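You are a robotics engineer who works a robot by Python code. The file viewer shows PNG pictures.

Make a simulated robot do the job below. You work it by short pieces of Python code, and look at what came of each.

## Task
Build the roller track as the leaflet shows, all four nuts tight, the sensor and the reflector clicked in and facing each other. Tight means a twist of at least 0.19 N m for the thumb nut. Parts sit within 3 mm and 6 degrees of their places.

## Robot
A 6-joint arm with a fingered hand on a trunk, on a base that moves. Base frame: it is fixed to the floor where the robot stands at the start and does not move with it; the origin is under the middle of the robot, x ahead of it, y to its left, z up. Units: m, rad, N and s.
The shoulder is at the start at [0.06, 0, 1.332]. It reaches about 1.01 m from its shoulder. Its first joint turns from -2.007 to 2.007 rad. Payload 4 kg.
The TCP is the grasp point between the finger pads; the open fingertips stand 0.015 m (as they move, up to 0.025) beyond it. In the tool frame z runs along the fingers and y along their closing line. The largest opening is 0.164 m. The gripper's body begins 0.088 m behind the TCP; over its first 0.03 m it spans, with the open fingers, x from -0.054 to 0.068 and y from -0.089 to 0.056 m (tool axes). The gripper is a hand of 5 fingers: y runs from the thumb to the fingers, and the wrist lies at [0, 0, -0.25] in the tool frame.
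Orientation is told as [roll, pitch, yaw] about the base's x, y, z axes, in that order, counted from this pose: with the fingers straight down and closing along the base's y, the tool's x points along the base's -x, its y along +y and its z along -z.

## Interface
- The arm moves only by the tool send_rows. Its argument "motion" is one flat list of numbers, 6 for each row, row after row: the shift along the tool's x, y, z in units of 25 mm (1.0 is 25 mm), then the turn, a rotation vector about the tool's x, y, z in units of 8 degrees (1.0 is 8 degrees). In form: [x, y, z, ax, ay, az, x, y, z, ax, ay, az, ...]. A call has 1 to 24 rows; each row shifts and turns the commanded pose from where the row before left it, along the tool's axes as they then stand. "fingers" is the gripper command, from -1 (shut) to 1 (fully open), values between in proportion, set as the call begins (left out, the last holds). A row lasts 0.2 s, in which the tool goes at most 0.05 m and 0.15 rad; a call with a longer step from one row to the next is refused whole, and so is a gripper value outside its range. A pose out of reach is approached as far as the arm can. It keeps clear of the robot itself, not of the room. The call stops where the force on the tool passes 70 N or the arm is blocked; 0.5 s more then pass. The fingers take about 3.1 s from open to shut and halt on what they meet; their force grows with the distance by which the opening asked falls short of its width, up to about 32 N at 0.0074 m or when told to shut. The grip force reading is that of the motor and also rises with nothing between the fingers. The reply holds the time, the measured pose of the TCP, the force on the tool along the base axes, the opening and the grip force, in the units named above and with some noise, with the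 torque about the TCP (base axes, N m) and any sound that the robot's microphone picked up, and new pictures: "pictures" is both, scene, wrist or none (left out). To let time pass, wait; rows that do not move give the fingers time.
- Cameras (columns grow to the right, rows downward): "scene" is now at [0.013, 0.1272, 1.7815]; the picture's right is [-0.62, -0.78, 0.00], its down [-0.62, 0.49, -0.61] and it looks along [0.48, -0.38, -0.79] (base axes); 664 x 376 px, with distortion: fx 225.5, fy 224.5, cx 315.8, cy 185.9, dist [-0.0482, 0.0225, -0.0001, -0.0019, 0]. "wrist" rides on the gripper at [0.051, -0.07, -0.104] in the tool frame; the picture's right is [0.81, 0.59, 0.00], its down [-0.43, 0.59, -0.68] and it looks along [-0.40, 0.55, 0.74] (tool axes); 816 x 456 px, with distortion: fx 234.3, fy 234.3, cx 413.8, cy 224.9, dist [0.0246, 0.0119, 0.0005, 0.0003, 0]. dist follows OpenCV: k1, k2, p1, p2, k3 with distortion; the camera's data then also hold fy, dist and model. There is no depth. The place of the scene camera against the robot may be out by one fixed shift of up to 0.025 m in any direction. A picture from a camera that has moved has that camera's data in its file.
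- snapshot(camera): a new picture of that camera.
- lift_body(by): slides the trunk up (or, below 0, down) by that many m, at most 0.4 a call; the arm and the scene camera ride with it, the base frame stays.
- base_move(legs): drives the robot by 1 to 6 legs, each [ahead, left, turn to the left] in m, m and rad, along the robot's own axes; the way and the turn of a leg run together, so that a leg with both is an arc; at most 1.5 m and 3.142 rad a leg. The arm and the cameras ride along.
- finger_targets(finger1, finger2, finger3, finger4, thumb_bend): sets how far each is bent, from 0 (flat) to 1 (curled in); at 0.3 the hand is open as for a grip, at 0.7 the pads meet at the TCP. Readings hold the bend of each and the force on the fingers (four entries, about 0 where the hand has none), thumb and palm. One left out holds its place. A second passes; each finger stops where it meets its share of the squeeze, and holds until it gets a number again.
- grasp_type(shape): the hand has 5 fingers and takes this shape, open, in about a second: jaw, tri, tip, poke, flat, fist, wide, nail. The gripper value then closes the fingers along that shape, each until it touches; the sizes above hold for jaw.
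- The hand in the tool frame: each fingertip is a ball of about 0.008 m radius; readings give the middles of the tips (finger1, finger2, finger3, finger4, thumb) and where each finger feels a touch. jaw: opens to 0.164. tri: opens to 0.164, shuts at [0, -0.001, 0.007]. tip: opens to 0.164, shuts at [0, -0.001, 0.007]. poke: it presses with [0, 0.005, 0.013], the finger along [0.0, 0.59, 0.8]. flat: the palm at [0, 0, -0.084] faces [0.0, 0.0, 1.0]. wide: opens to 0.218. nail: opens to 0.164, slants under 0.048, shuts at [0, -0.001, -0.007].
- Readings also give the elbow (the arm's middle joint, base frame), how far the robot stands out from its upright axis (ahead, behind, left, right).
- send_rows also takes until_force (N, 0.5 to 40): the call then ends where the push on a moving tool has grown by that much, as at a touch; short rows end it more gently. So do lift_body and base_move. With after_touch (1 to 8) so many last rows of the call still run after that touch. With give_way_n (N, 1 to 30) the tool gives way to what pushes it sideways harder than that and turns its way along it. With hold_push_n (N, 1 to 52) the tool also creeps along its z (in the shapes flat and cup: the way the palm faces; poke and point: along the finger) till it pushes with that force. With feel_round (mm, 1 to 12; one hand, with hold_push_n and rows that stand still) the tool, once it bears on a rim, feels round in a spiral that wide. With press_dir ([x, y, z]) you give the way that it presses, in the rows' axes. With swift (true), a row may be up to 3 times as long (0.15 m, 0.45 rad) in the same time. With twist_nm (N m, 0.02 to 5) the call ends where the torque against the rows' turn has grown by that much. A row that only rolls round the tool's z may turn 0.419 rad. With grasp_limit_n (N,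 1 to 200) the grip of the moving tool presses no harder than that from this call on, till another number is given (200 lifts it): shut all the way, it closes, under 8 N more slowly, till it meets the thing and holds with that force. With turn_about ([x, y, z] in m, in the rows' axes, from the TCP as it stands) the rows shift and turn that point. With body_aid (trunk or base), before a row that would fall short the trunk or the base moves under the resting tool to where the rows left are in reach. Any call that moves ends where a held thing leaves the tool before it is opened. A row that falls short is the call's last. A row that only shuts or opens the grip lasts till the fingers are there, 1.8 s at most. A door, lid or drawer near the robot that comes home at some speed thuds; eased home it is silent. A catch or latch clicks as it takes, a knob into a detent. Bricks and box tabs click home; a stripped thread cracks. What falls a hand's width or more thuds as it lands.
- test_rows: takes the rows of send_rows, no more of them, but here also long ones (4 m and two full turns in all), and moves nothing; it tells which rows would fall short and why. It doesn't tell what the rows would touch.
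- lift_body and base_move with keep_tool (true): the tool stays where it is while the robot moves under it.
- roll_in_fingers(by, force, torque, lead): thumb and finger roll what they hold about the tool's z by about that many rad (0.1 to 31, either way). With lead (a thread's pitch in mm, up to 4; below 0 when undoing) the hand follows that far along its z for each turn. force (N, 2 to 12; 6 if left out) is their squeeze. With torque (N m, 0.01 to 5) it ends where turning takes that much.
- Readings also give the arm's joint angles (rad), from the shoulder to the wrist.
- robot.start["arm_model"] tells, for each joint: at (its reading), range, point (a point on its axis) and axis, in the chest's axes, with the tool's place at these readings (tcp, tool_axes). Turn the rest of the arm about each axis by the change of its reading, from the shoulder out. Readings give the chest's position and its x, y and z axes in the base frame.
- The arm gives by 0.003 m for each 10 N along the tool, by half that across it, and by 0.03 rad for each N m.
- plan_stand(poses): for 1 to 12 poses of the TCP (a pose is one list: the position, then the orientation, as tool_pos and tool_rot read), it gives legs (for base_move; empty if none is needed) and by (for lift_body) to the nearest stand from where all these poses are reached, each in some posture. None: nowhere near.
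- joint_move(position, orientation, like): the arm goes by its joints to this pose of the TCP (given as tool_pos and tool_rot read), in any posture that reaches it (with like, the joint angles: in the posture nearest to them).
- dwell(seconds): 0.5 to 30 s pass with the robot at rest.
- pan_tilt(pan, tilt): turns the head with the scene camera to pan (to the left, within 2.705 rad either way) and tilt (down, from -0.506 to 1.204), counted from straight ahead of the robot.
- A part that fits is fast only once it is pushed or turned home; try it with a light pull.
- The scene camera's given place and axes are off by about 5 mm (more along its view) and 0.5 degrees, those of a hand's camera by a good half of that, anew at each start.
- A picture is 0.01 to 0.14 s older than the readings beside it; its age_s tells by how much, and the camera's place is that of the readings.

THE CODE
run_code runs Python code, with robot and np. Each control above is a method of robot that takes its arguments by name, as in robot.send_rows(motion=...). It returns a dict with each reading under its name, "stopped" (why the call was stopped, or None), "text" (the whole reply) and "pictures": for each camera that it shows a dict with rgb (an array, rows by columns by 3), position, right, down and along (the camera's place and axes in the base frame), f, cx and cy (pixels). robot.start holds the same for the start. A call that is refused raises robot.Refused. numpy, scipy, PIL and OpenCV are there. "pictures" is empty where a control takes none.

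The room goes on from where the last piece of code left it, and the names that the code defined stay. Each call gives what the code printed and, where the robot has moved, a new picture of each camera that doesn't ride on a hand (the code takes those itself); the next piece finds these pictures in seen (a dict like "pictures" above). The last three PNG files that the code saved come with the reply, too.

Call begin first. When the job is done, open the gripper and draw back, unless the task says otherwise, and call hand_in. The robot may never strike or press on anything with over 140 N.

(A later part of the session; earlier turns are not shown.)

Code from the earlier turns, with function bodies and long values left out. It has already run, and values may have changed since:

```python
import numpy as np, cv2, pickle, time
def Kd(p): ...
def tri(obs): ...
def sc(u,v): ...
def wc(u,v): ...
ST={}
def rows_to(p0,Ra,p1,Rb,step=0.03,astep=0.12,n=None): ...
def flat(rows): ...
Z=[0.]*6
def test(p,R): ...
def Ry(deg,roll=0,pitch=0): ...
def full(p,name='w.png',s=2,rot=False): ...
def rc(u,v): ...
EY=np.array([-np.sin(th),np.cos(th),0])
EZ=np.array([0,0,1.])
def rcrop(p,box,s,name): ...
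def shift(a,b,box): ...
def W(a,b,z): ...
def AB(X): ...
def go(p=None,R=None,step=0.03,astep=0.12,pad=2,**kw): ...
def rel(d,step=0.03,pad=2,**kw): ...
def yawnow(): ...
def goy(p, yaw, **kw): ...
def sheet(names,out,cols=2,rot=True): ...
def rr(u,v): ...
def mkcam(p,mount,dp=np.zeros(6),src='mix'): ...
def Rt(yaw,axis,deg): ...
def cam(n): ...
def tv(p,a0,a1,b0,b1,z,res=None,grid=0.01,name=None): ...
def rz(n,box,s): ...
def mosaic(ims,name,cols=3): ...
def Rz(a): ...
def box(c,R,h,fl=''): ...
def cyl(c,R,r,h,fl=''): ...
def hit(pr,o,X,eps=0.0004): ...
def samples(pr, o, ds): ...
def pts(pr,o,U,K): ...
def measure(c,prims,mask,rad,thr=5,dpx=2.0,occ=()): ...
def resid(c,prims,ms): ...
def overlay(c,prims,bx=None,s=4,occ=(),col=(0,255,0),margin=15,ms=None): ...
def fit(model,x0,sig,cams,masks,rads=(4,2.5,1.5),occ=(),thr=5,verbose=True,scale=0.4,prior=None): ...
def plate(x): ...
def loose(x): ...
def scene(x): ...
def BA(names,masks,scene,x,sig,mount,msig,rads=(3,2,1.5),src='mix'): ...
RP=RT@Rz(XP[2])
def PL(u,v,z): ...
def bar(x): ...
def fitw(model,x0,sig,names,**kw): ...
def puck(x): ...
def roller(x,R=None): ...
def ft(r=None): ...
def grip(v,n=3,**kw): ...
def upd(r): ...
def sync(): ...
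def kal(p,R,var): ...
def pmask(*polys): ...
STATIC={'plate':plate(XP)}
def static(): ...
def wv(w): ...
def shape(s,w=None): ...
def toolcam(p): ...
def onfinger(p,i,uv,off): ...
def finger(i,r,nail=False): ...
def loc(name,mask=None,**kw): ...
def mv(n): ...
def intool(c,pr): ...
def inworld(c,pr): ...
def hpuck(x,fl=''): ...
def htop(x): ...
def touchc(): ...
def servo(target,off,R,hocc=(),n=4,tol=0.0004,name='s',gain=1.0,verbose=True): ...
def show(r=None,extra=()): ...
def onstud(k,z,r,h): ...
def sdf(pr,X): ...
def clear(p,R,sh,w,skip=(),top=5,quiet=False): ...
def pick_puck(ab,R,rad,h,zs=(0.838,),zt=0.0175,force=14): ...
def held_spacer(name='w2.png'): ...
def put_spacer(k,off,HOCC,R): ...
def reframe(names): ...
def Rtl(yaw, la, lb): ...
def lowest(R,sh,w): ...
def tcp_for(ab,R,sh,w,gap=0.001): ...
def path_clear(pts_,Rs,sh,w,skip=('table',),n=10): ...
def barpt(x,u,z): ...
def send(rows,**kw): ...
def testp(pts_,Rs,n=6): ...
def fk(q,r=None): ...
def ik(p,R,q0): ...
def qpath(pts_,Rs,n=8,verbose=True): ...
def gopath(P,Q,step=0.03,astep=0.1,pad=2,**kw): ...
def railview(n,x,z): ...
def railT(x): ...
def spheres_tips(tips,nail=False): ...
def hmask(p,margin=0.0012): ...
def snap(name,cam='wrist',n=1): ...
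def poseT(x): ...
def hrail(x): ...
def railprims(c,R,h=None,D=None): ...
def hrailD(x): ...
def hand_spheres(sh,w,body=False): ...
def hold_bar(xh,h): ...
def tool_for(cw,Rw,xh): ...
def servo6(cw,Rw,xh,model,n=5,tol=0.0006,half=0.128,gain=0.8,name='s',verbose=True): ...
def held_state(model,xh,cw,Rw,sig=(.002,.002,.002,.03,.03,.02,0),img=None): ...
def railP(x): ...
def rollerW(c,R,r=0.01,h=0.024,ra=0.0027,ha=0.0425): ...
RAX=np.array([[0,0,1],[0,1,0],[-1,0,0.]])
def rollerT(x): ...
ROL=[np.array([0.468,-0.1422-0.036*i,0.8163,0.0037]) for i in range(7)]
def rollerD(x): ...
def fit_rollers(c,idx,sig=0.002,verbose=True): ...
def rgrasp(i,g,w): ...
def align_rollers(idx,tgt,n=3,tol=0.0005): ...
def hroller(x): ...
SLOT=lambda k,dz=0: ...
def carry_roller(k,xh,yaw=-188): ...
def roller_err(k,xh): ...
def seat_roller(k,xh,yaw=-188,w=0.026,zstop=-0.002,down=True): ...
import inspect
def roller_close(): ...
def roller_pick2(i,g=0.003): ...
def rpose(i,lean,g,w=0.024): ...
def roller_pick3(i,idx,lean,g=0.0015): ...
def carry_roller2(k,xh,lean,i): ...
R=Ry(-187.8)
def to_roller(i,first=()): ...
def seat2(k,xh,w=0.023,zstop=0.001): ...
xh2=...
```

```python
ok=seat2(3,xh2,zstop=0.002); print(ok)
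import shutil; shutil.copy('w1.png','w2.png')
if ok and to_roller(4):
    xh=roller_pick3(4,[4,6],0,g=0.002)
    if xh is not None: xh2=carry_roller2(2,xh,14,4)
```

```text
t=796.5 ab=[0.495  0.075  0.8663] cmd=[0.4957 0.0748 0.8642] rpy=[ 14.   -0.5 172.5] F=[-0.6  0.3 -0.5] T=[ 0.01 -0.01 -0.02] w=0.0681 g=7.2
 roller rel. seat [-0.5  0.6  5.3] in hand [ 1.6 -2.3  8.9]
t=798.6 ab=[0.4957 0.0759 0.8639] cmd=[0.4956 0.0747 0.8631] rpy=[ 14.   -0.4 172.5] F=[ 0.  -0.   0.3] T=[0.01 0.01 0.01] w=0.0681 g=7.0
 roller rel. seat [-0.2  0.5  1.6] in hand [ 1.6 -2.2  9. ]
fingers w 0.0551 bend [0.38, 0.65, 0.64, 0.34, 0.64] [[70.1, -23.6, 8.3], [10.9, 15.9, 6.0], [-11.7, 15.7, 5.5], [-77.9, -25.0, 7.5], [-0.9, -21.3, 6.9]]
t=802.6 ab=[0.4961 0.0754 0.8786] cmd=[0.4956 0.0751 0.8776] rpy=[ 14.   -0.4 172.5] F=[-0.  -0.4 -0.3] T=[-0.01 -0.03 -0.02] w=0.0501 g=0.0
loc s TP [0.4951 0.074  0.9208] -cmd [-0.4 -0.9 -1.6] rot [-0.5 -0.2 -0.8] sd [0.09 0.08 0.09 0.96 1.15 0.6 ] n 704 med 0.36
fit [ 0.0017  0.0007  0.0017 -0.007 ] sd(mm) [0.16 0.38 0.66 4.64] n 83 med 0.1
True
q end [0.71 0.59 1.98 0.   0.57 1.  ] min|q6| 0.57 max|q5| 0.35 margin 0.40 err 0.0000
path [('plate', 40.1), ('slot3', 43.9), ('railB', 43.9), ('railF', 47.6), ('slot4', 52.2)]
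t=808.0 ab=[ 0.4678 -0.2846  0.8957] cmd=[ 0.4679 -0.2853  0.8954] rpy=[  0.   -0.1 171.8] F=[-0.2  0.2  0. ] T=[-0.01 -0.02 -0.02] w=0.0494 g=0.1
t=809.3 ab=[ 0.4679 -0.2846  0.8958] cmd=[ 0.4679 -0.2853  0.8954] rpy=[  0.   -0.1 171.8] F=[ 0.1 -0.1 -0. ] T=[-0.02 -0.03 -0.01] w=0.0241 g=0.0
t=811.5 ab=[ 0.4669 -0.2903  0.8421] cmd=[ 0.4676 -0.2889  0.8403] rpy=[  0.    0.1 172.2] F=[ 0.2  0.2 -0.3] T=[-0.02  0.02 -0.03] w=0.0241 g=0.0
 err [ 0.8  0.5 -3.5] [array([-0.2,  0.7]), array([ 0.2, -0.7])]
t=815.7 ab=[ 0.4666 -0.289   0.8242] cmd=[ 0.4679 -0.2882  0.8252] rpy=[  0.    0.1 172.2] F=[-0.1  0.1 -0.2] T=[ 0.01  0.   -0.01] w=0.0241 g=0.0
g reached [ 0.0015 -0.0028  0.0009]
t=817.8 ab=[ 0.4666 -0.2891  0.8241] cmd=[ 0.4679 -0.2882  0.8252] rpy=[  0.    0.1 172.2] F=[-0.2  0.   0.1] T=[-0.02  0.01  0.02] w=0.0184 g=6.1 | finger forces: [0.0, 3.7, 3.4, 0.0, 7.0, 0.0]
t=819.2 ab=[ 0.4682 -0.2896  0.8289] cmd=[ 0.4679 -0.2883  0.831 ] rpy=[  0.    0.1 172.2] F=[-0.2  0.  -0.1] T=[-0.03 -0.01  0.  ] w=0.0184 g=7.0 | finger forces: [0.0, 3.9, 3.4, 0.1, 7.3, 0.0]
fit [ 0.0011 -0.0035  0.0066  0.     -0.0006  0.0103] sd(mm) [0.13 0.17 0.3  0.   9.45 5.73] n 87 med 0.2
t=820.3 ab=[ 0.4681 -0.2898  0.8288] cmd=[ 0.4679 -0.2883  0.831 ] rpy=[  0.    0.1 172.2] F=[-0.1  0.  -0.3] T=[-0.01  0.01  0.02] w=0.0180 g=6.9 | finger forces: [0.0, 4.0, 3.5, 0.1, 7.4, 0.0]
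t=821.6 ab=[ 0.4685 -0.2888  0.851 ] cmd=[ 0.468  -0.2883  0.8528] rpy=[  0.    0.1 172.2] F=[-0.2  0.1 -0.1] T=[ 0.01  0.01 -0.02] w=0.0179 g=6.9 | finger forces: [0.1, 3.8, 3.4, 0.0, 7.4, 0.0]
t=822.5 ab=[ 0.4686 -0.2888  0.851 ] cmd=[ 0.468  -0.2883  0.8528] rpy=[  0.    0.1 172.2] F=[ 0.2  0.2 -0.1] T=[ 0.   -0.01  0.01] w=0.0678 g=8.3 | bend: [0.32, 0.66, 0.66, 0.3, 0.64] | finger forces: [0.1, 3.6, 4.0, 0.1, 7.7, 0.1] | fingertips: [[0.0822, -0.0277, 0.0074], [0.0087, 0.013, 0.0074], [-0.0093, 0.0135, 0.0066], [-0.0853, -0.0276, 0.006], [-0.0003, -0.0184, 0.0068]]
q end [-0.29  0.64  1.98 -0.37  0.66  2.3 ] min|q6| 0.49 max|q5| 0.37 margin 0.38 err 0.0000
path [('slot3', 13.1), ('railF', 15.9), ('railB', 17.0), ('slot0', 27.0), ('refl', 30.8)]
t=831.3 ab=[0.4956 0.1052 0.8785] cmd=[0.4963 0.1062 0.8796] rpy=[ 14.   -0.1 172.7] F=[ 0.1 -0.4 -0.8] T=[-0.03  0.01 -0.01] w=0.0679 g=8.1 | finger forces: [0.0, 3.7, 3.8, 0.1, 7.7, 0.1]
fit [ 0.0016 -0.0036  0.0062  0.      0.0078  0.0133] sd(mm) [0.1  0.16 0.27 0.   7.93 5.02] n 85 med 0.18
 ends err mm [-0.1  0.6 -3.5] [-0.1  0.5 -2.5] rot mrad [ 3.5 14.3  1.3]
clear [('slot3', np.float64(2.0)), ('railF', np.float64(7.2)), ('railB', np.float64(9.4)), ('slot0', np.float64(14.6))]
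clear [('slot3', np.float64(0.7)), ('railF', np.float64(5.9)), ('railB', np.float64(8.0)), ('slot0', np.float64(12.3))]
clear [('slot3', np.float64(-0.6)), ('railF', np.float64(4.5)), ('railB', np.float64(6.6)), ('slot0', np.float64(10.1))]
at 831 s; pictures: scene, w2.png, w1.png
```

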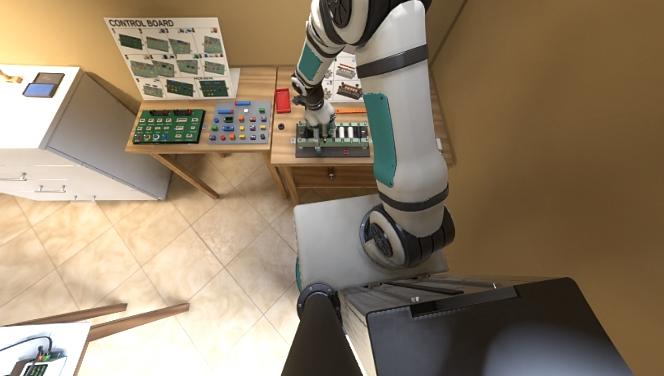

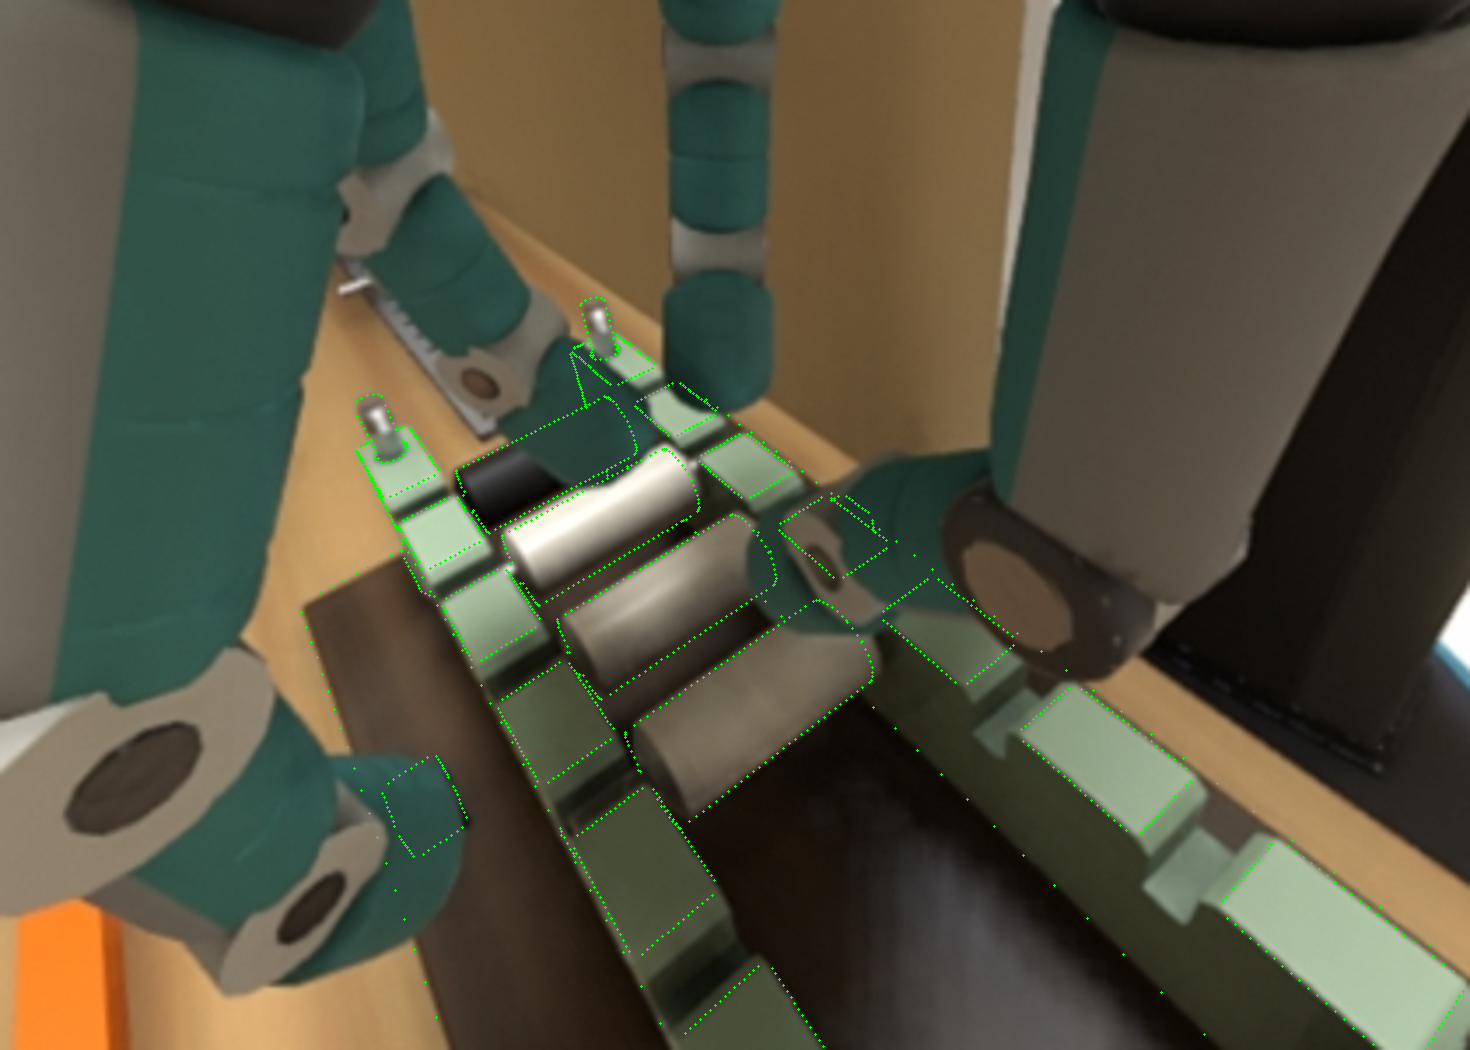

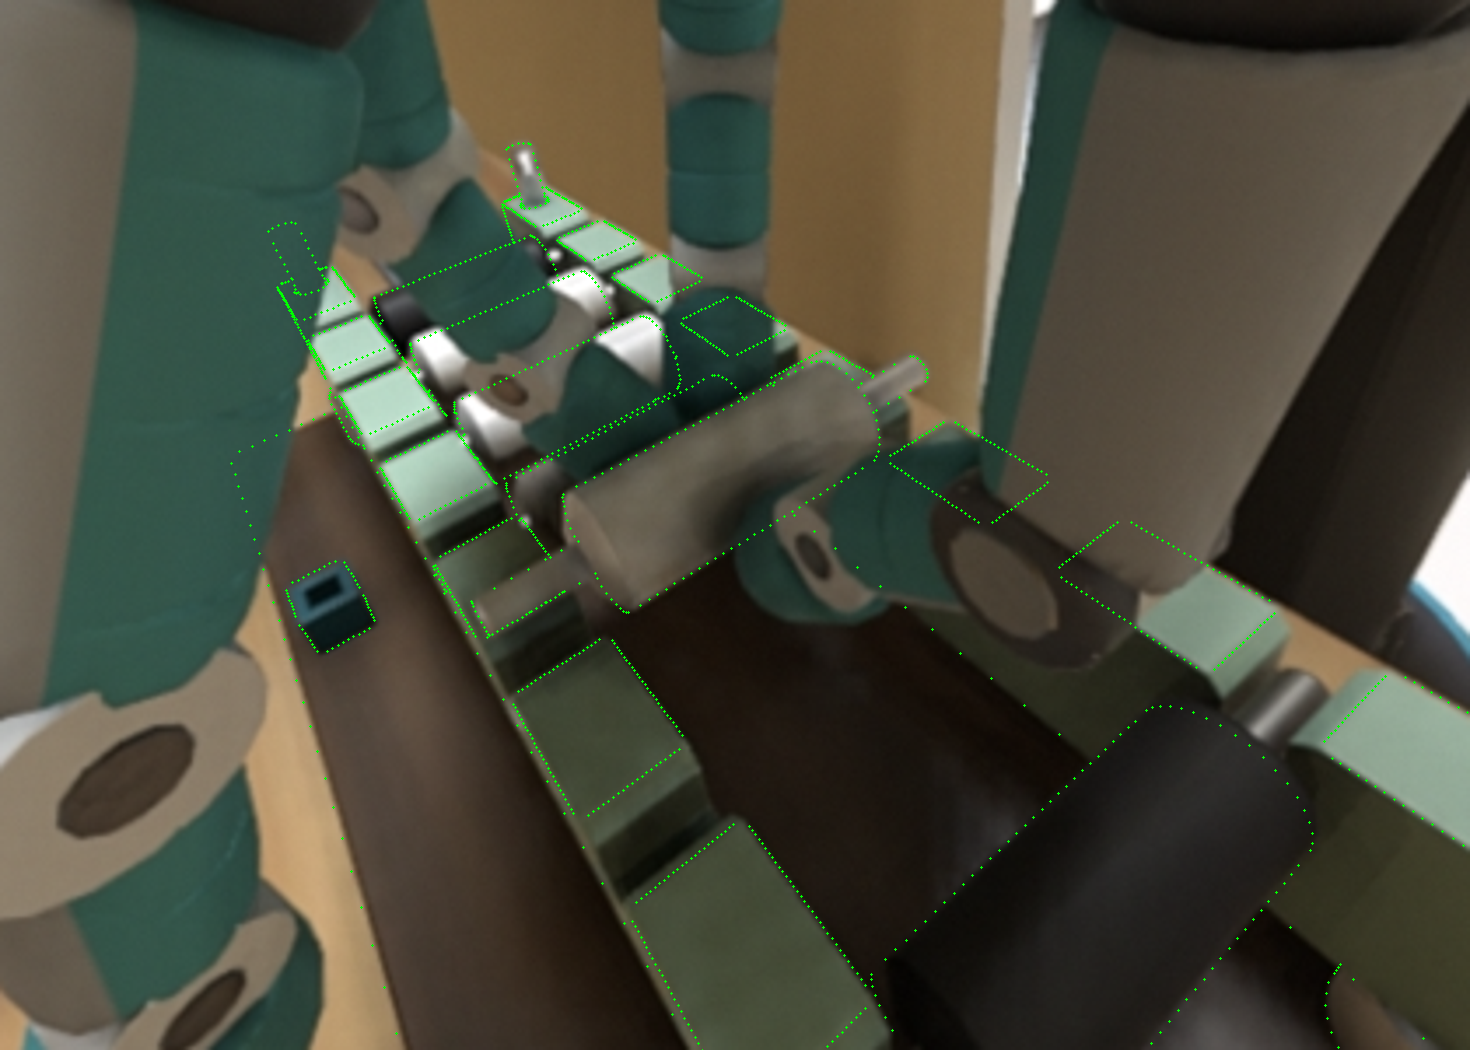

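```python
src=inspect.getsource(seat2).replace("def seat2(k,xh,w=0.023,zstop=0.001):","def seat2(k,xh,w=0.023,zstop=0.001,wt=None,db0=0.0005):").replace("thumb_bend=b)","thumb_bend=0.7-(wt or w)/0.41)").replace("EY*0.0005","EY*db0")
exec(src)
ok=seat2(2,xh2,w=0.022,zstop=0.004,wt=0.028,db0=0.0); print(ok)
```

```text
t=834.1 ab=[0.4967 0.1068 0.8654] cmd=[0.4956 0.1065 0.8628] rpy=[ 14.   -0.1 172.7] F=[-0.4 -0.2 -0.7] T=[-0.03 -0.02 -0.03] w=0.0679 g=7.7
 roller rel. seat [-0.1  0.9  4.8] in hand [ 1.6 -3.6  6. ]
fingers w 0.0594 bend [0.36, 0.64, 0.65, 0.38, 0.63] [[74.3, -23.3, 8.3], [11.4, 15.8, 7.0], [-11.2, 15.9, 5.7], [-68.3, -22.1, 7.7], [0.1, -22.1, 5.7]]
t=838.0 ab=[0.4946 0.1067 0.8793] cmd=[0.4954 0.1073 0.8782] rpy=[ 14.   -0.1 172.7] F=[0.  0.  0.2] T=[-0.02 -0.02  0.03] w=0.0565 g=0.1
loc s TP [0.495  0.1061 0.9215] -cmd [-0.4 -1.1 -1.8] rot [ 2.2  1.2 -0.4] sd [0.1  0.07 0.1  0.86 1.19 0.57] n 858 med 0.41
fit [ 0.      0.0009  0.0015 -0.005 ] sd(mm) [0.23 0.31 0.56 4.6 ] n 77 med 0.09
True
at 839 s; pictures: scene, w1.png
```

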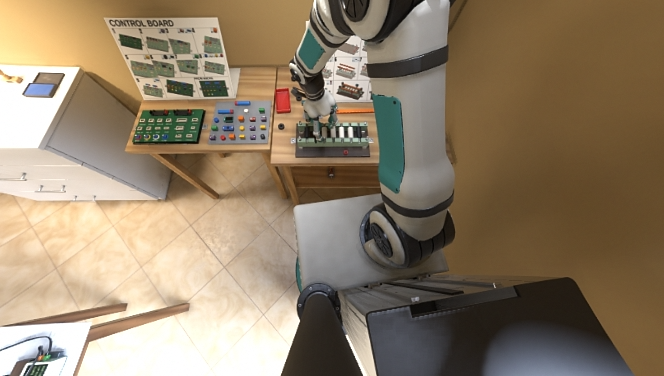

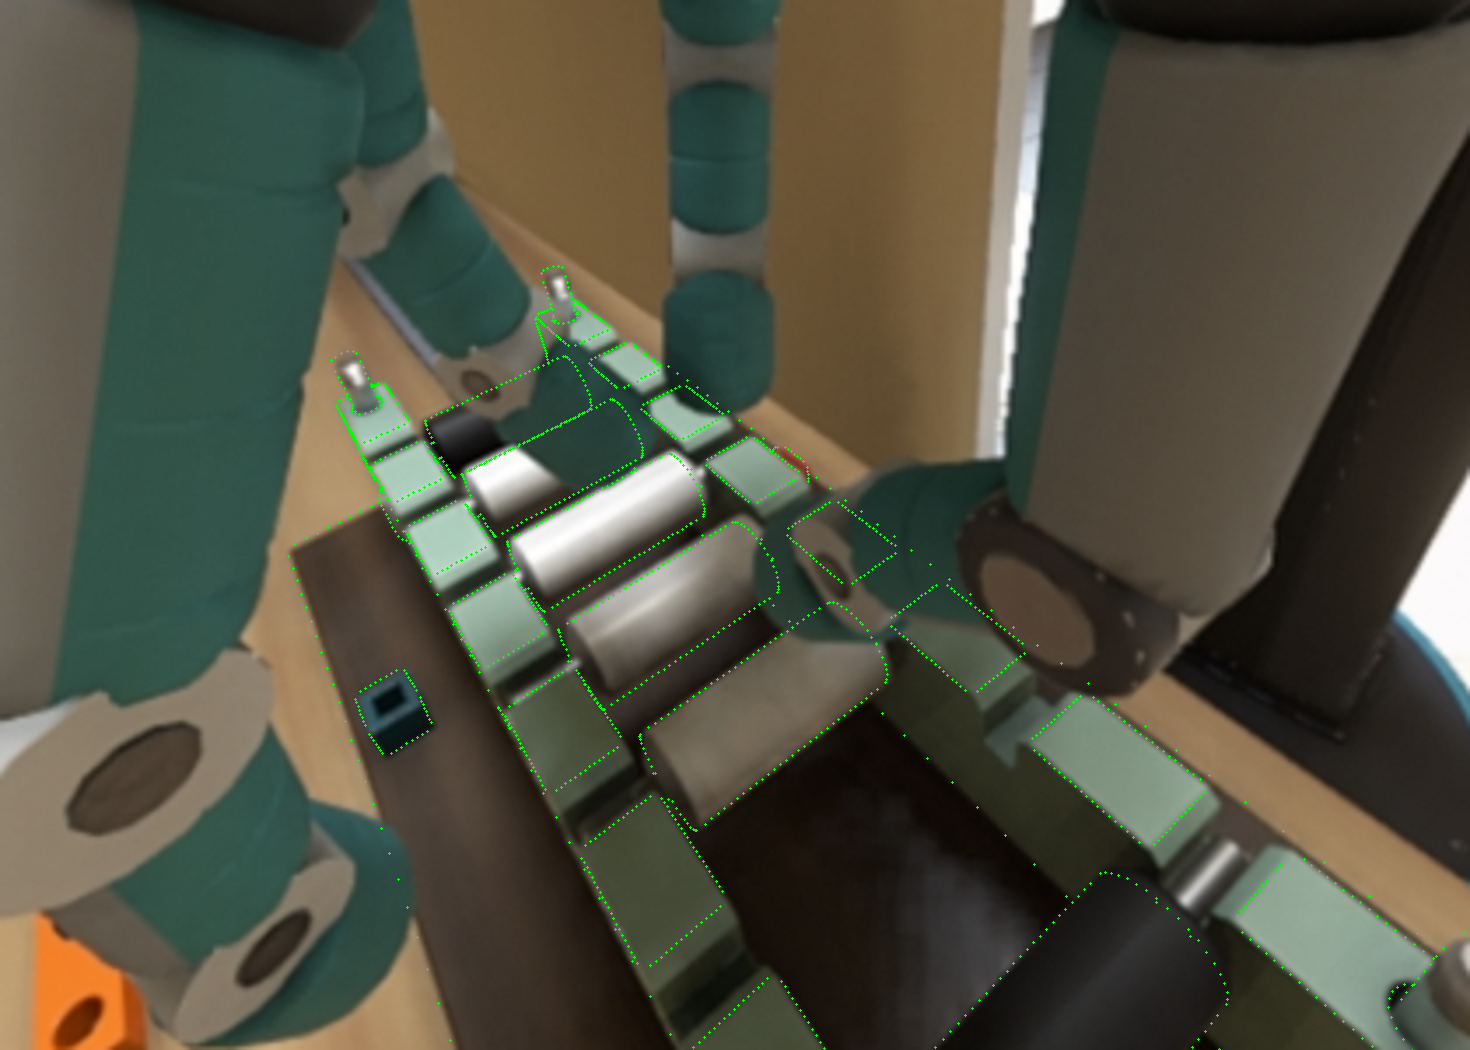

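```python
p0=ST['cp'].copy(); p0[2]=0.935
tg,Rt=rpose(6,8,0.05)
way=[p0,W(0.475,-0.28,0.935),tg]; Rs=[ST['cR'],Rt,Rt]
clear(rpose(6,8,0.003)[0],Rt,'tip',0.024)
xh=None
if qpath(way,Rs) and path_clear(way,Rs,'now',0)>0.008:
    r=gopath(way,Rs,step=0.025,astep=0.12); show(r,['elbow'])
    r=grip(wv(0.024),n=5,grasp_limit_n=7); show(r)
    xh=roller_pick3(6,[6],8,g=0.0028)
```

```text
clear [('ro6', np.float64(0.3)), ('table', np.float64(7.8)), ('s2', np.float64(14.1)), ('wallR', np.float64(18.9)), ('s1', np.float64(118.1))]
q end [ 0.76  0.68  1.91 -0.24  0.48  1.16] min|q6| 0.48 max|q5| 0.36 margin 0.39 err 0.0000
path [('wallR', 25.6), ('ro6', 35.0), ('plate', 40.1), ('refl', 43.0), ('slot2', 45.2)]
t=844.7 ab=[ 0.4672 -0.3543  0.8738] cmd=[ 0.4675 -0.3535  0.8735] rpy=[  7.7  -0.3 172.6] F=[ 0.2 -0.1  0.1] T=[0. 0. 0.] w=0.0565 g=0.0 | elbow: [0.2401, -0.2115, 1.4436]
t=846.0 ab=[ 0.4672 -0.3543  0.8737] cmd=[ 0.4675 -0.3535  0.8735] rpy=[  7.8  -0.4 172.6] F=[ 0.  -0.1  0. ] T=[-0.01 -0.    0.02] w=0.0230 g=0.1
t=847.2 ab=[ 0.4698 -0.3564  0.8415] cmd=[ 0.4687 -0.3567  0.8402] rpy=[  7.8   0.1 172.1] F=[-0.1 -0.   0. ] T=[-0.04 -0.01  0.02] w=0.0230 g=0.1
 err [-1.6 -2.3 -1.7] [array([0., 0.])]
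 err [-0.7 -0.1 -0.2] [array([0., 0.])]
t=851.9 ab=[ 0.4667 -0.3597  0.8253] cmd=[ 0.4667 -0.3597  0.8253] rpy=[  8.2   0.  172.2] F=[-0.5  0.4  0.2] T=[0.04 0.01 0.  ] w=0.0230 g=0.2 STOP: stopped in row 16: the force on the tool changed by as much as was asked
g reached [ 0.0013 -0.0027  0.0017]
t=854.0 ab=[ 0.4667 -0.3598  0.825 ] cmd=[ 0.4667 -0.3597  0.8253] rpy=[  8.4  -0.1 172.1] F=[0.  0.4 0.5] T=[-0.05 -0.02 -0.01] w=0.0191 g=7.1 | finger forces: [0.0, 3.5, 3.9, 0.0, 7.5, 0.0]
t=855.6 ab=[ 0.4682 -0.3605  0.8303] cmd=[ 0.4675 -0.3601  0.8308] rpy=[  8.4  -0.1 172.1] F=[-0.2 -0.2 -0.6] T=[ 0.01 -0.01 -0.02] w=0.0191 g=7.7 | finger forces: [0.0, 3.7, 4.0, 0.1, 7.7, 0.0]
fit [ 0.0014 -0.0024  0.0079  0.      0.0087  0.0028] sd(mm) [0.1  0.17 0.29 0.   9.59 5.73] n 87 med 0.21
t=856.7 ab=[ 0.4682 -0.3605  0.8302] cmd=[ 0.4675 -0.3601  0.8308] rpy=[  8.4  -0.1 172.1] F=[ 0.   0.1 -0.2] T=[ 0.   -0.03  0.01] w=0.0193 g=6.7 | finger forces: [0.0, 3.7, 4.1, 0.0, 7.8, 0.0]
at 857 s; pictures: scene, w1.png
```

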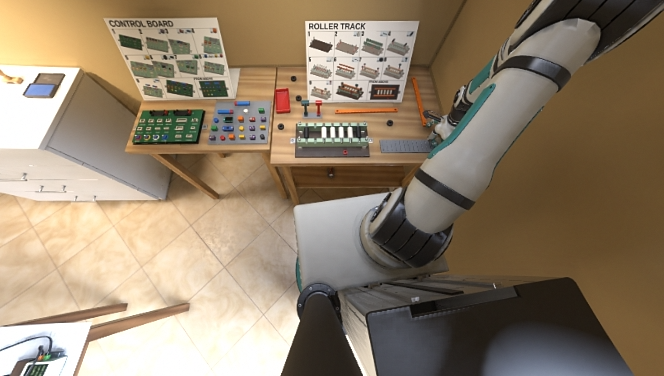

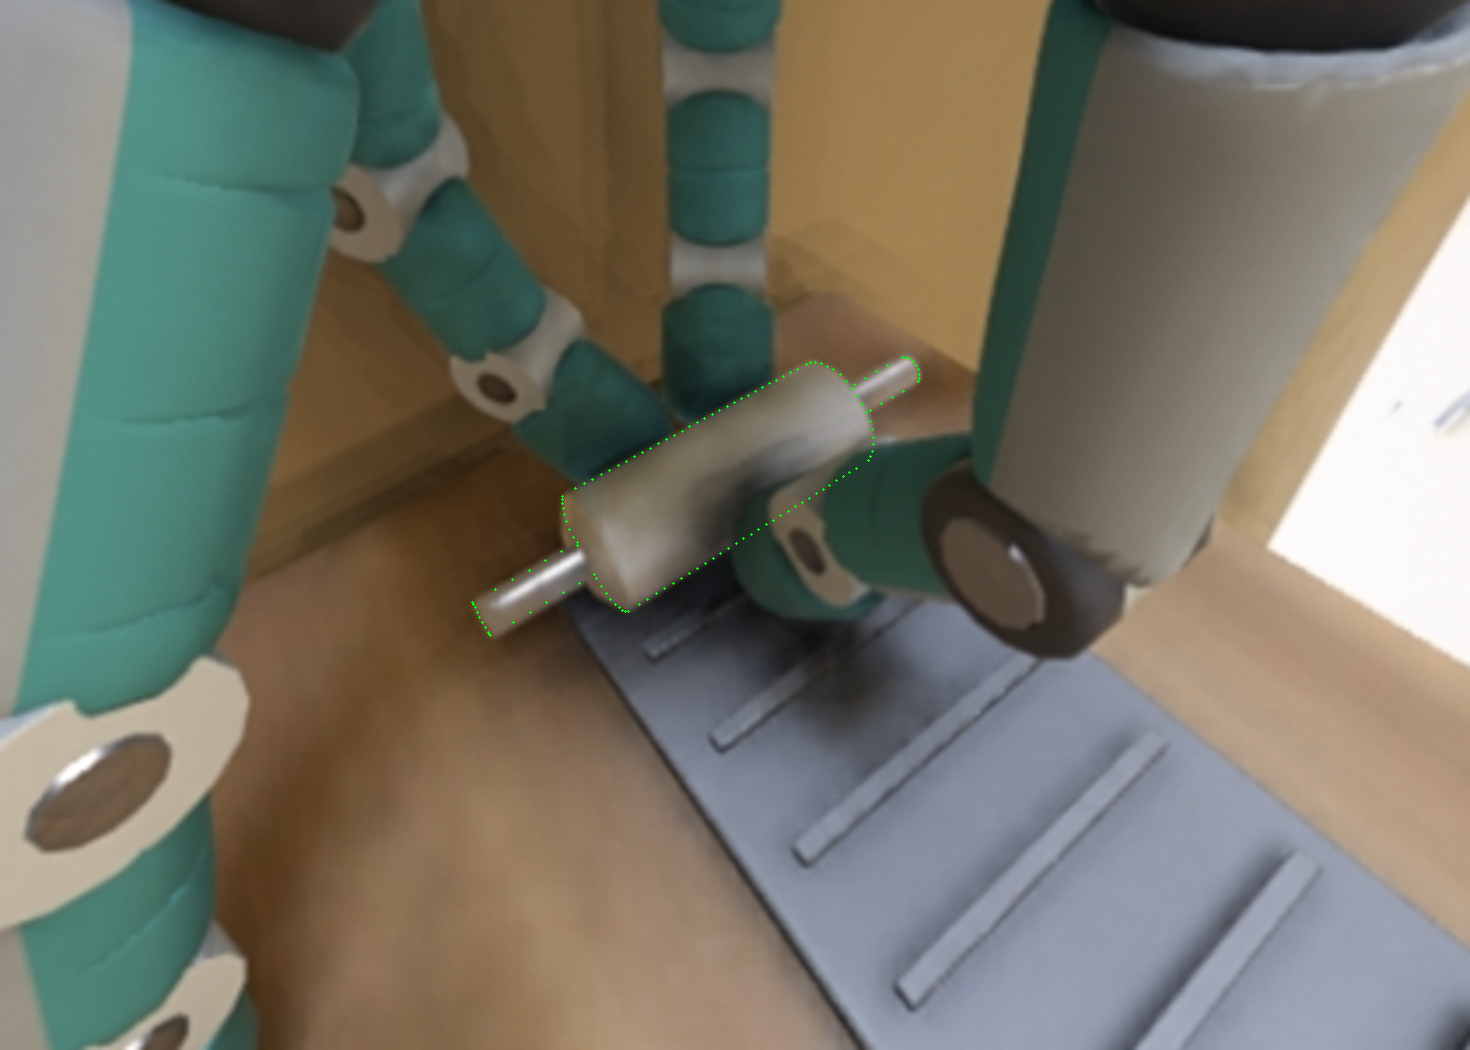

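```python
r=rel(EZ*-0.0058,step=0.001,until_force=2); show(r)
r=grip(wv(0.024),n=4); show(r)
p_a=ST['p'].copy()
r=rel(-ST['cR'][:,2]*0.0022,step=0.001,pad=3); show(r); print((ST['p']-p_a)*1000)
p=snap('g',n=2); t=toolcam(p)
x=fit(hroller,[0.001,-0.002,0.0105,0,0,0],[.002,.002,.002,0,.03,.03],[t],[hmask(p)],thr=4,rads=(5,3,1.5))
```

```text
t=858.5 ab=[ 0.4674 -0.3615  0.8264] cmd=[ 0.4674 -0.3606  0.8254] rpy=[  8.4  -0.1 172.1] F=[-0.4  0.3 -0.2] T=[ 0.01  0.   -0.02] w=0.0189 g=7.2
t=860.1 ab=[ 0.4675 -0.3614  0.8265] cmd=[ 0.4674 -0.3606  0.8254] rpy=[  8.4  -0.1 172.1] F=[ 0.1 -0.  -0.2] T=[-0.01  0.02  0.  ] w=0.0229 g=0.0
t=861.4 ab=[ 0.4671 -0.3604  0.8272] cmd=[ 0.4673 -0.3603  0.8275] rpy=[  8.4  -0.1 172.1] F=[-0.   0.1 -0. ] T=[ 0.02 -0.02  0.02] w=0.0229 g=0.0
[-0.3  1.1  0.7]
fit [ 0.0013 -0.0033  0.0099  0.     -0.0002 -0.0008] sd(mm) [0.12 0.17 0.28 0.   9.34 5.68] n 96 med 0.2
at 861 s; pictures: scene
```

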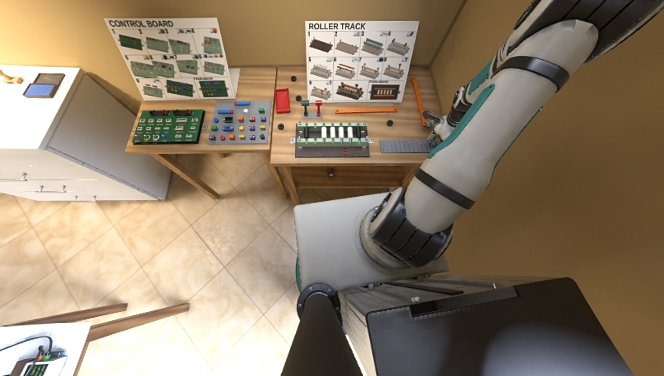

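```python
xh=roller_close()
send([Z]*6); show(ST['r'],['finger forces'])
if ST['r']['finger forces'][4]>4 and xh[2]<0.0115:
    r=rel(EZ*0.012,step=0.006); r=rel(EZ*0.02+EY*0.04,step=0.012); show(r)
    xh2=carry_roller2(1,xh,0,6)
```

```text
t=863.3 ab=[ 0.4671 -0.3604  0.8272] cmd=[ 0.4673 -0.3603  0.8275] rpy=[  8.4  -0.1 172.1] F=[-0.   0.3  0.2] T=[0.03 0.   0.  ] w=0.0173 g=6.9 | finger forces: [0.1, 2.9, 4.1, 0.0, 7.2, 0.0]
t=864.9 ab=[ 0.4672 -0.361   0.8344] cmd=[ 0.4673 -0.3605  0.8337] rpy=[  8.4  -0.1 172.1] F=[0.  0.1 0.1] T=[ 0.   -0.01  0.01] w=0.0182 g=7.1 | finger forces: [0.1, 3.1, 4.3, 0.1, 7.6, 0.1]
fit [ 0.0013 -0.0035  0.01    0.      0.046   0.0067] sd(mm) [0.12 0.19 0.32 0.   9.35 5.55] n 85 med 0.21
t=866.4 ab=[ 0.4671 -0.361   0.8344] cmd=[ 0.4673 -0.3605  0.8337] rpy=[  8.4  -0.1 172.1] F=[ 0.  -0.1 -0.6] T=[-0.01  0.01 -0.03] w=0.0171 g=7.0 | finger forces: [0.0, 3.0, 4.1, 0.0, 7.3, 0.0]
t=868.7 ab=[ 0.4678 -0.32    0.8663] cmd=[ 0.4674 -0.3203  0.8659] rpy=[  8.4  -0.1 172.1] F=[-0.4  0.1 -0.2] T=[0.01 0.   0.01] w=0.0173 g=7.2
t=870.0 ab=[ 0.4681 -0.3198  0.8866] cmd=[ 0.4675 -0.3202  0.8877] rpy=[  8.4  -0.1 172.1] F=[ 0.  -0.2 -0.2] T=[ 0.02 -0.06 -0.02] w=0.0173 g=7.1 | finger forces: [0.0, 3.1, 4.6, 0.0, 7.8, 0.1]
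t=870.9 ab=[ 0.4681 -0.3199  0.8864] cmd=[ 0.4675 -0.3202  0.8877] rpy=[  8.4  -0.1 172.1] F=[-0.  -0.2 -0.3] T=[ 0.02 -0.01 -0.01] w=0.0728 g=7.6 | bend: [0.29, 0.67, 0.67, 0.31, 0.65] | finger forces: [0.0, 3.3, 4.0, 0.0, 7.5, 0.0] | fingertips: [[0.0877, -0.0285, 0.005], [0.0083, 0.0122, 0.006], [-0.009, 0.0118, 0.0063], [-0.0844, -0.0267, 0.0069], [0.0005, -0.0182, 0.0069]]
q end [-0.22  0.61  1.99  0.03  0.58  1.9 ] min|q6| 0.46 max|q5| 0.28 margin 0.41 err 0.0000
path [('slot2', 13.7), ('slot0', 13.7), ('railF', 16.5), ('railB', 17.8), ('sensor', 21.7)]
t=880.2 ab=[0.4939 0.1394 0.8829] cmd=[0.4942 0.139  0.883 ] rpy=[ -0.2  -2.5 172.5] F=[ 0.2  0.1 -0.7] T=[ 0.    0.   -0.01] w=0.0724 g=7.8 | finger forces: [0.0, 3.5, 3.8, 0.1, 7.3, 0.0]
fit [ 0.0016 -0.0039  0.0099  0.      0.0394  0.0037] sd(mm) [0.11 0.2  0.35 0.   8.7  5.43] n 85 med 0.28
 ends err mm [ 1.4 -1.6 -3.8] [ 1.4 -1.4 -4.2] rot mrad [-3.  -5.5 -3.3]
 ends err mm [ 0.8  0.5 -1.1] [ 0.8  0.8 -1.3] rot mrad [-3.2 -3.9 -3.7]
 ends err mm [ 0.3 -0.1 -0.5] [ 0.3  0.2 -0.2] rot mrad [ 6.4  3.9 -3.8]
clear [('slot2', np.float64(2.0)), ('slot0', np.float64(2.3)), ('railF', np.float64(7.6)), ('railB', np.float64(8.8))]
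clear [('slot2', np.float64(0.0)), ('slot0', np.float64(0.2)), ('railF', np.float64(6.2)), ('railB', np.float64(7.1))]
clear [('slot2', np.float64(-2.0)), ('slot0', np.float64(-1.8)), ('railF', np.float64(4.7)), ('railB', np.float64(5.2))]
at 882 s; pictures: scene, w1.png
```

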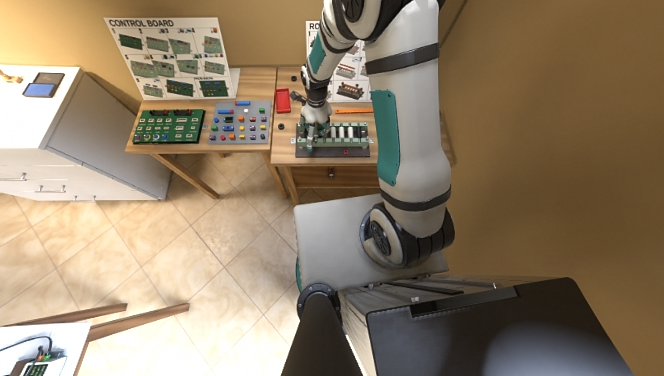

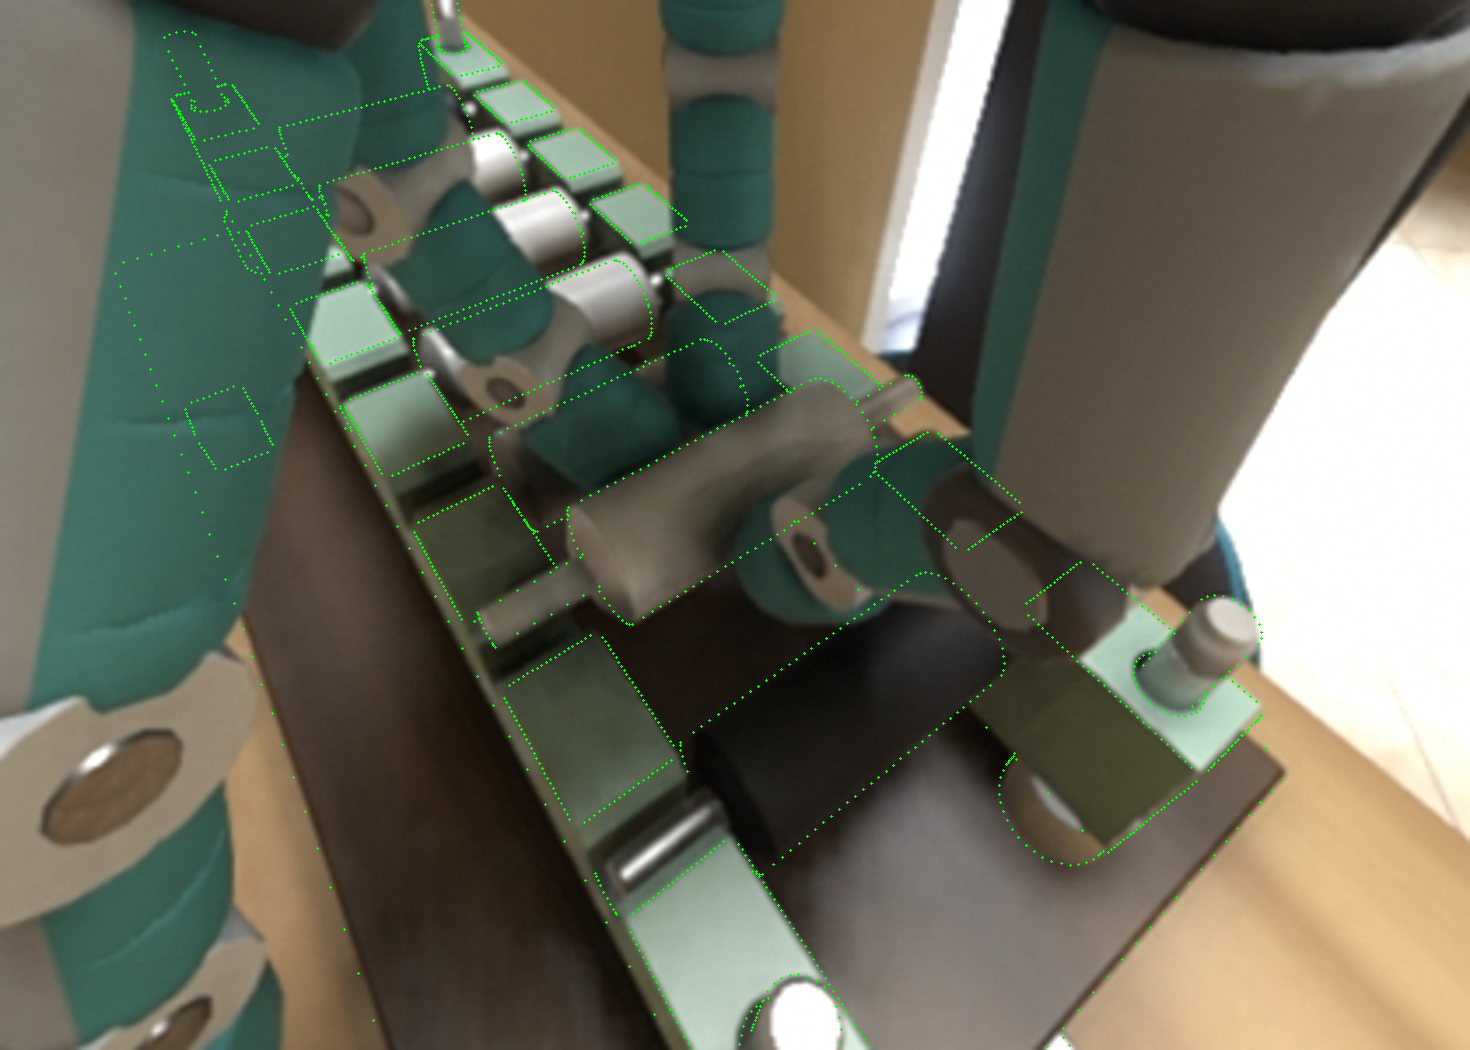

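```python
ok=seat2(1,xh2,w=0.020,zstop=0.005,wt=0.025,db0=0.0003); print(ok)
```

```text
t=884.4 ab=[0.4971 0.1387 0.8683] cmd=[0.4971 0.1387 0.8683] rpy=[  0.3  -2.1 172.6] F=[-0.1  0.8 -0.3] T=[ 0.03  0.05 -0.01] w=0.0724 g=7.2 STOP: stopped in row 9: the force on the tool changed by as much as was asked
 roller rel. seat [ 0.8 -0.5  6.1] in hand [ 1.5 -3.9 10.2]
fingers w 0.0631 bend [0.34, 0.65, 0.65, 0.32, 0.64] [[78.3, -26.4, 8.0], [10.6, 14.4, 7.3], [-10.5, 14.1, 6.5], [-82.0, -26.0, 7.9], [-0.2, -22.8, 6.7]]
t=888.3 ab=[0.4959 0.1374 0.8839] cmd=[0.4967 0.1381 0.8831] rpy=[  0.3  -2.1 172.6] F=[-0.1 -0.  -0.1] T=[-0.    0.02  0.02] w=0.0512 g=0.0
loc s TP [0.4973 0.138  0.9278] -cmd [ 0.6  0.  -0.4] rot [-1.9 -0.7 -0.2] sd [0.1  0.08 0.13 0.85 1.18 0.55] n 857 med 0.35
fit [0.0015 0.0008 0.0021 0.0041] sd(mm) [0.15 0.25 0.71 4.71] n 83 med 0.13
True
at 890 s; pictures: scene, w1.png
```

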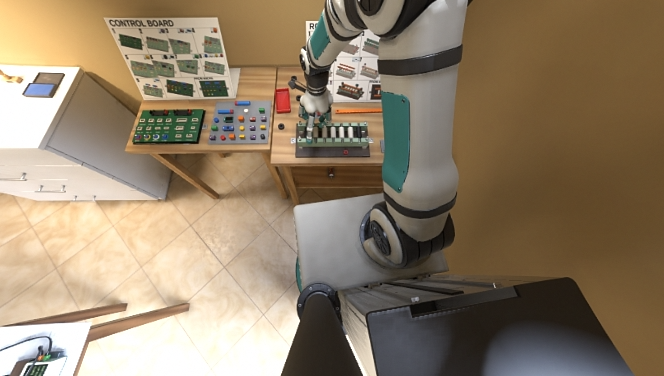

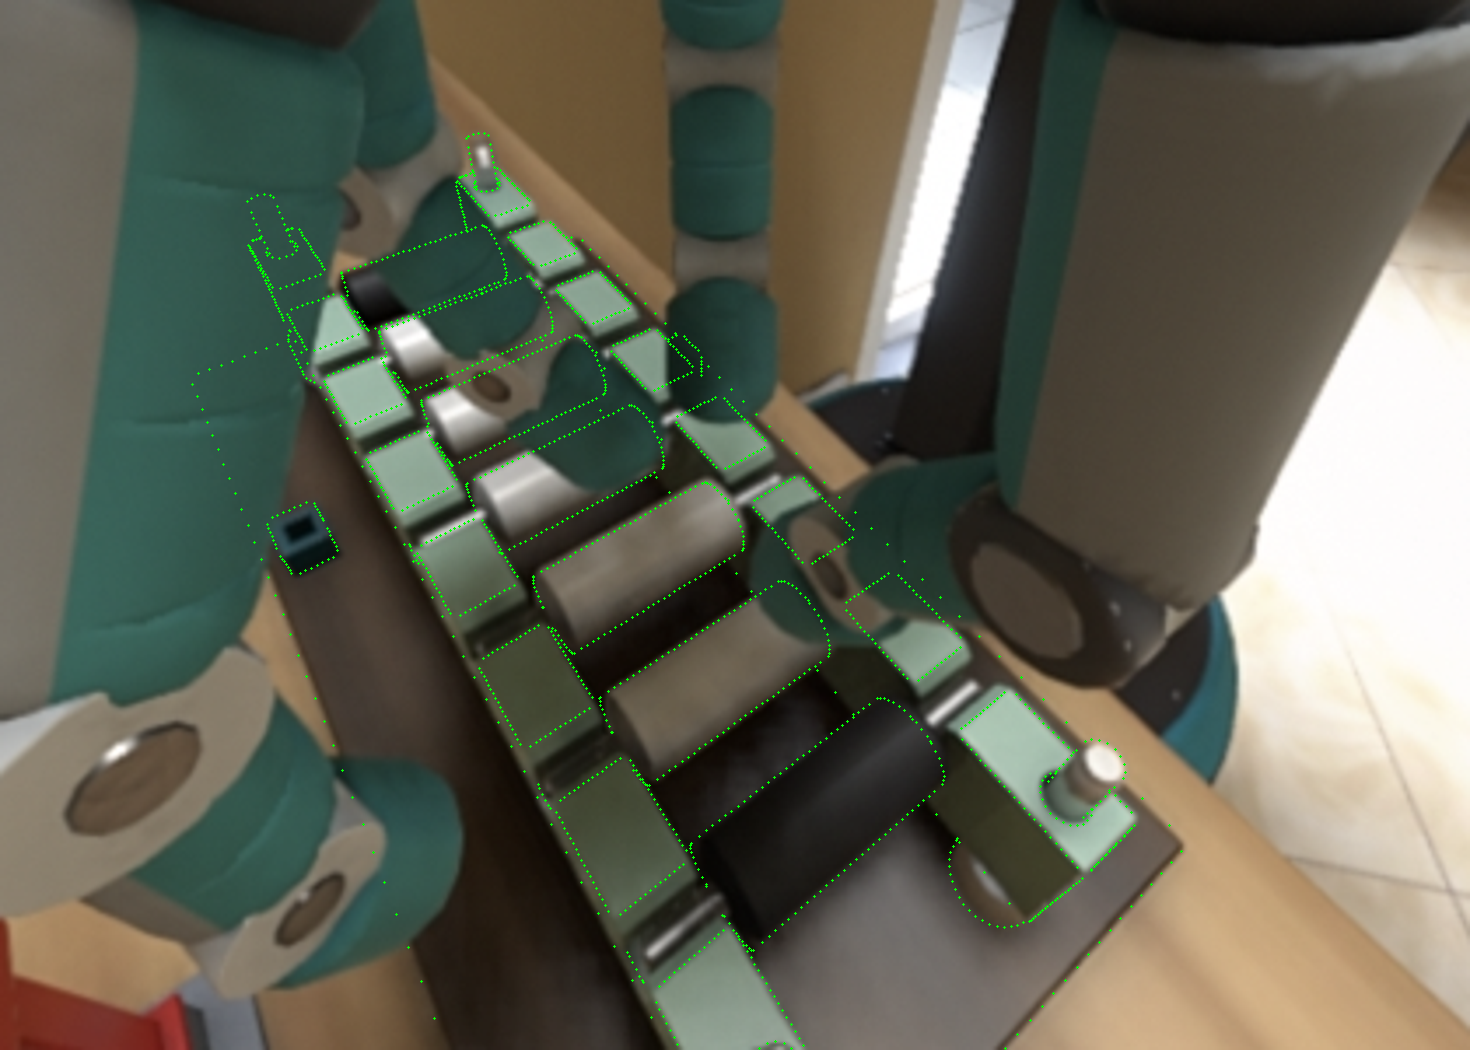

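```python
way=[W(0.49,0.12,0.96),W(0.48,0.08,0.96),W(0.48,0.075,0.96)]; Rs=[Ry(-188),Ry(-120),Ry(-62)]
if qpath(way,Rs) and path_clear(way,Rs,'now',0)>0.008:
    r=gopath(way,Rs,step=0.025,astep=0.12); show(r)
    shape('wide'); 
    cs=[]
    for j,(a,b,z) in enumerate([(0.48,0.075,0.92),(0.47,0.13,0.92),(0.47,0.01,0.92)]):
        pth=[W(a,b,z)]
        if path_clear(pth,[Ry(-62)],'wide',0.218)<0.008: continue
        r=go(W(a,b,z),Ry(-62),step=0.02); p=snap('v%d'%j,n=3); cs.append(loc('v%d'%j))
    RX={}
    for k in range(7):
        pr=lambda x: rollerW(PL(x[0],(3-k)*0.034+x[1],SLOT(k)[2]+x[2]),RP@Rz(x[3])@RAX)
        occ=sum([v for n,v in STATIC.items() if n!='slot%d'%k],[])
        RX[k]=fit(pr,[0,0,0,0],[.002,.002,.002,.02],cs,[hmask(c) for c in cs],thr=4,occ=occ,rads=(3,2,1.5))
    overlay(cs[0],static(),bx=(200,120,620,420),s=3.5).save('w1.png')
```

```text
q end [-0.1   0.35  2.15  0.    0.64 -0.39] min|q6| 0.64 max|q5| 0.01 margin 0.41 err 0.0000
path [('sensor', 47.6), ('refl', 53.1), ('slot2', 54.7), ('railB', 55.1), ('plate', 56.4)]
t=894.4 ab=[0.4792 0.076  0.9614] cmd=[0.4796 0.0755 0.9607] rpy=[  0.1   0.4 -62.2] F=[-0.2 -0.2 -0.3] T=[-0.    0.01  0.  ] w=0.0495 g=0.0
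path [('refl', 44.8), ('plate', 46.6), ('slot6', 61.9), ('railB', 62.0), ('slot0', 62.0)]
loc v0 TP [0.4819 0.0743 0.9199] -cmd [ 1.7 -0.3 -0.1] rot [-5.4  6.   1.2] sd [0.08 0.08 0.09 0.87 0.89 0.49] n 1261 med 0.35
path [('refl', 30.9), ('plate', 44.4), ('sensor', 44.5), ('railB', 61.0), ('slot5', 61.4)]
loc v1 TP [0.4701 0.1313 0.9194] -cmd [ 0.1  1.2 -0.7] rot [ 1.4 -0.2  3.8] sd [0.08 0.09 0.09 0.85 0.94 0.55] n 1192 med 0.25
path [('refl', 33.5), ('plate', 48.1), ('sensor', 52.0), ('slot5', 60.8), ('slot6', 61.0)]
loc v2 TP [0.4689 0.0076 0.921 ] -cmd [-0.9 -1.9  0.8] rot [ 6.6 -2.5 -4.4] sd [0.09 0.1  0.1  1.03 1.01 0.68] n 1041 med 0.32
fit [ 0.0003  0.0004 -0.0001  0.0051] sd(mm) [0.4  0.19 0.47 4.65] n 109 med 0.18
fit [ 0.0005  0.      0.0009 -0.0022] sd(mm) [0.25 0.08 0.27 3.74] n 148 med 0.18
fit [-0.0002 -0.0007  0.0007  0.0023] sd(mm) [0.18 0.05 0.17 3.22] n 200 med 0.16
fit [-0.0002 -0.0006  0.0009 -0.0013] sd(mm) [0.16 0.04 0.14 3.02] n 215 med 0.16
fit [-0.0001  0.0004  0.0007 -0.    ] sd(mm) [0.16 0.05 0.14 3.06] n 216 med 0.18
fit [-0.0005 -0.0007  0.0006 -0.0023] sd(mm) [0.18 0.07 0.2  3.43] n 179 med 0.16
fit [ 0.001  -0.0003  0.0004 -0.0062] sd(mm) [0.23 0.14 0.27 4.21] n 132 med 0.18
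at 900 s; pictures: scene, w1.png
```

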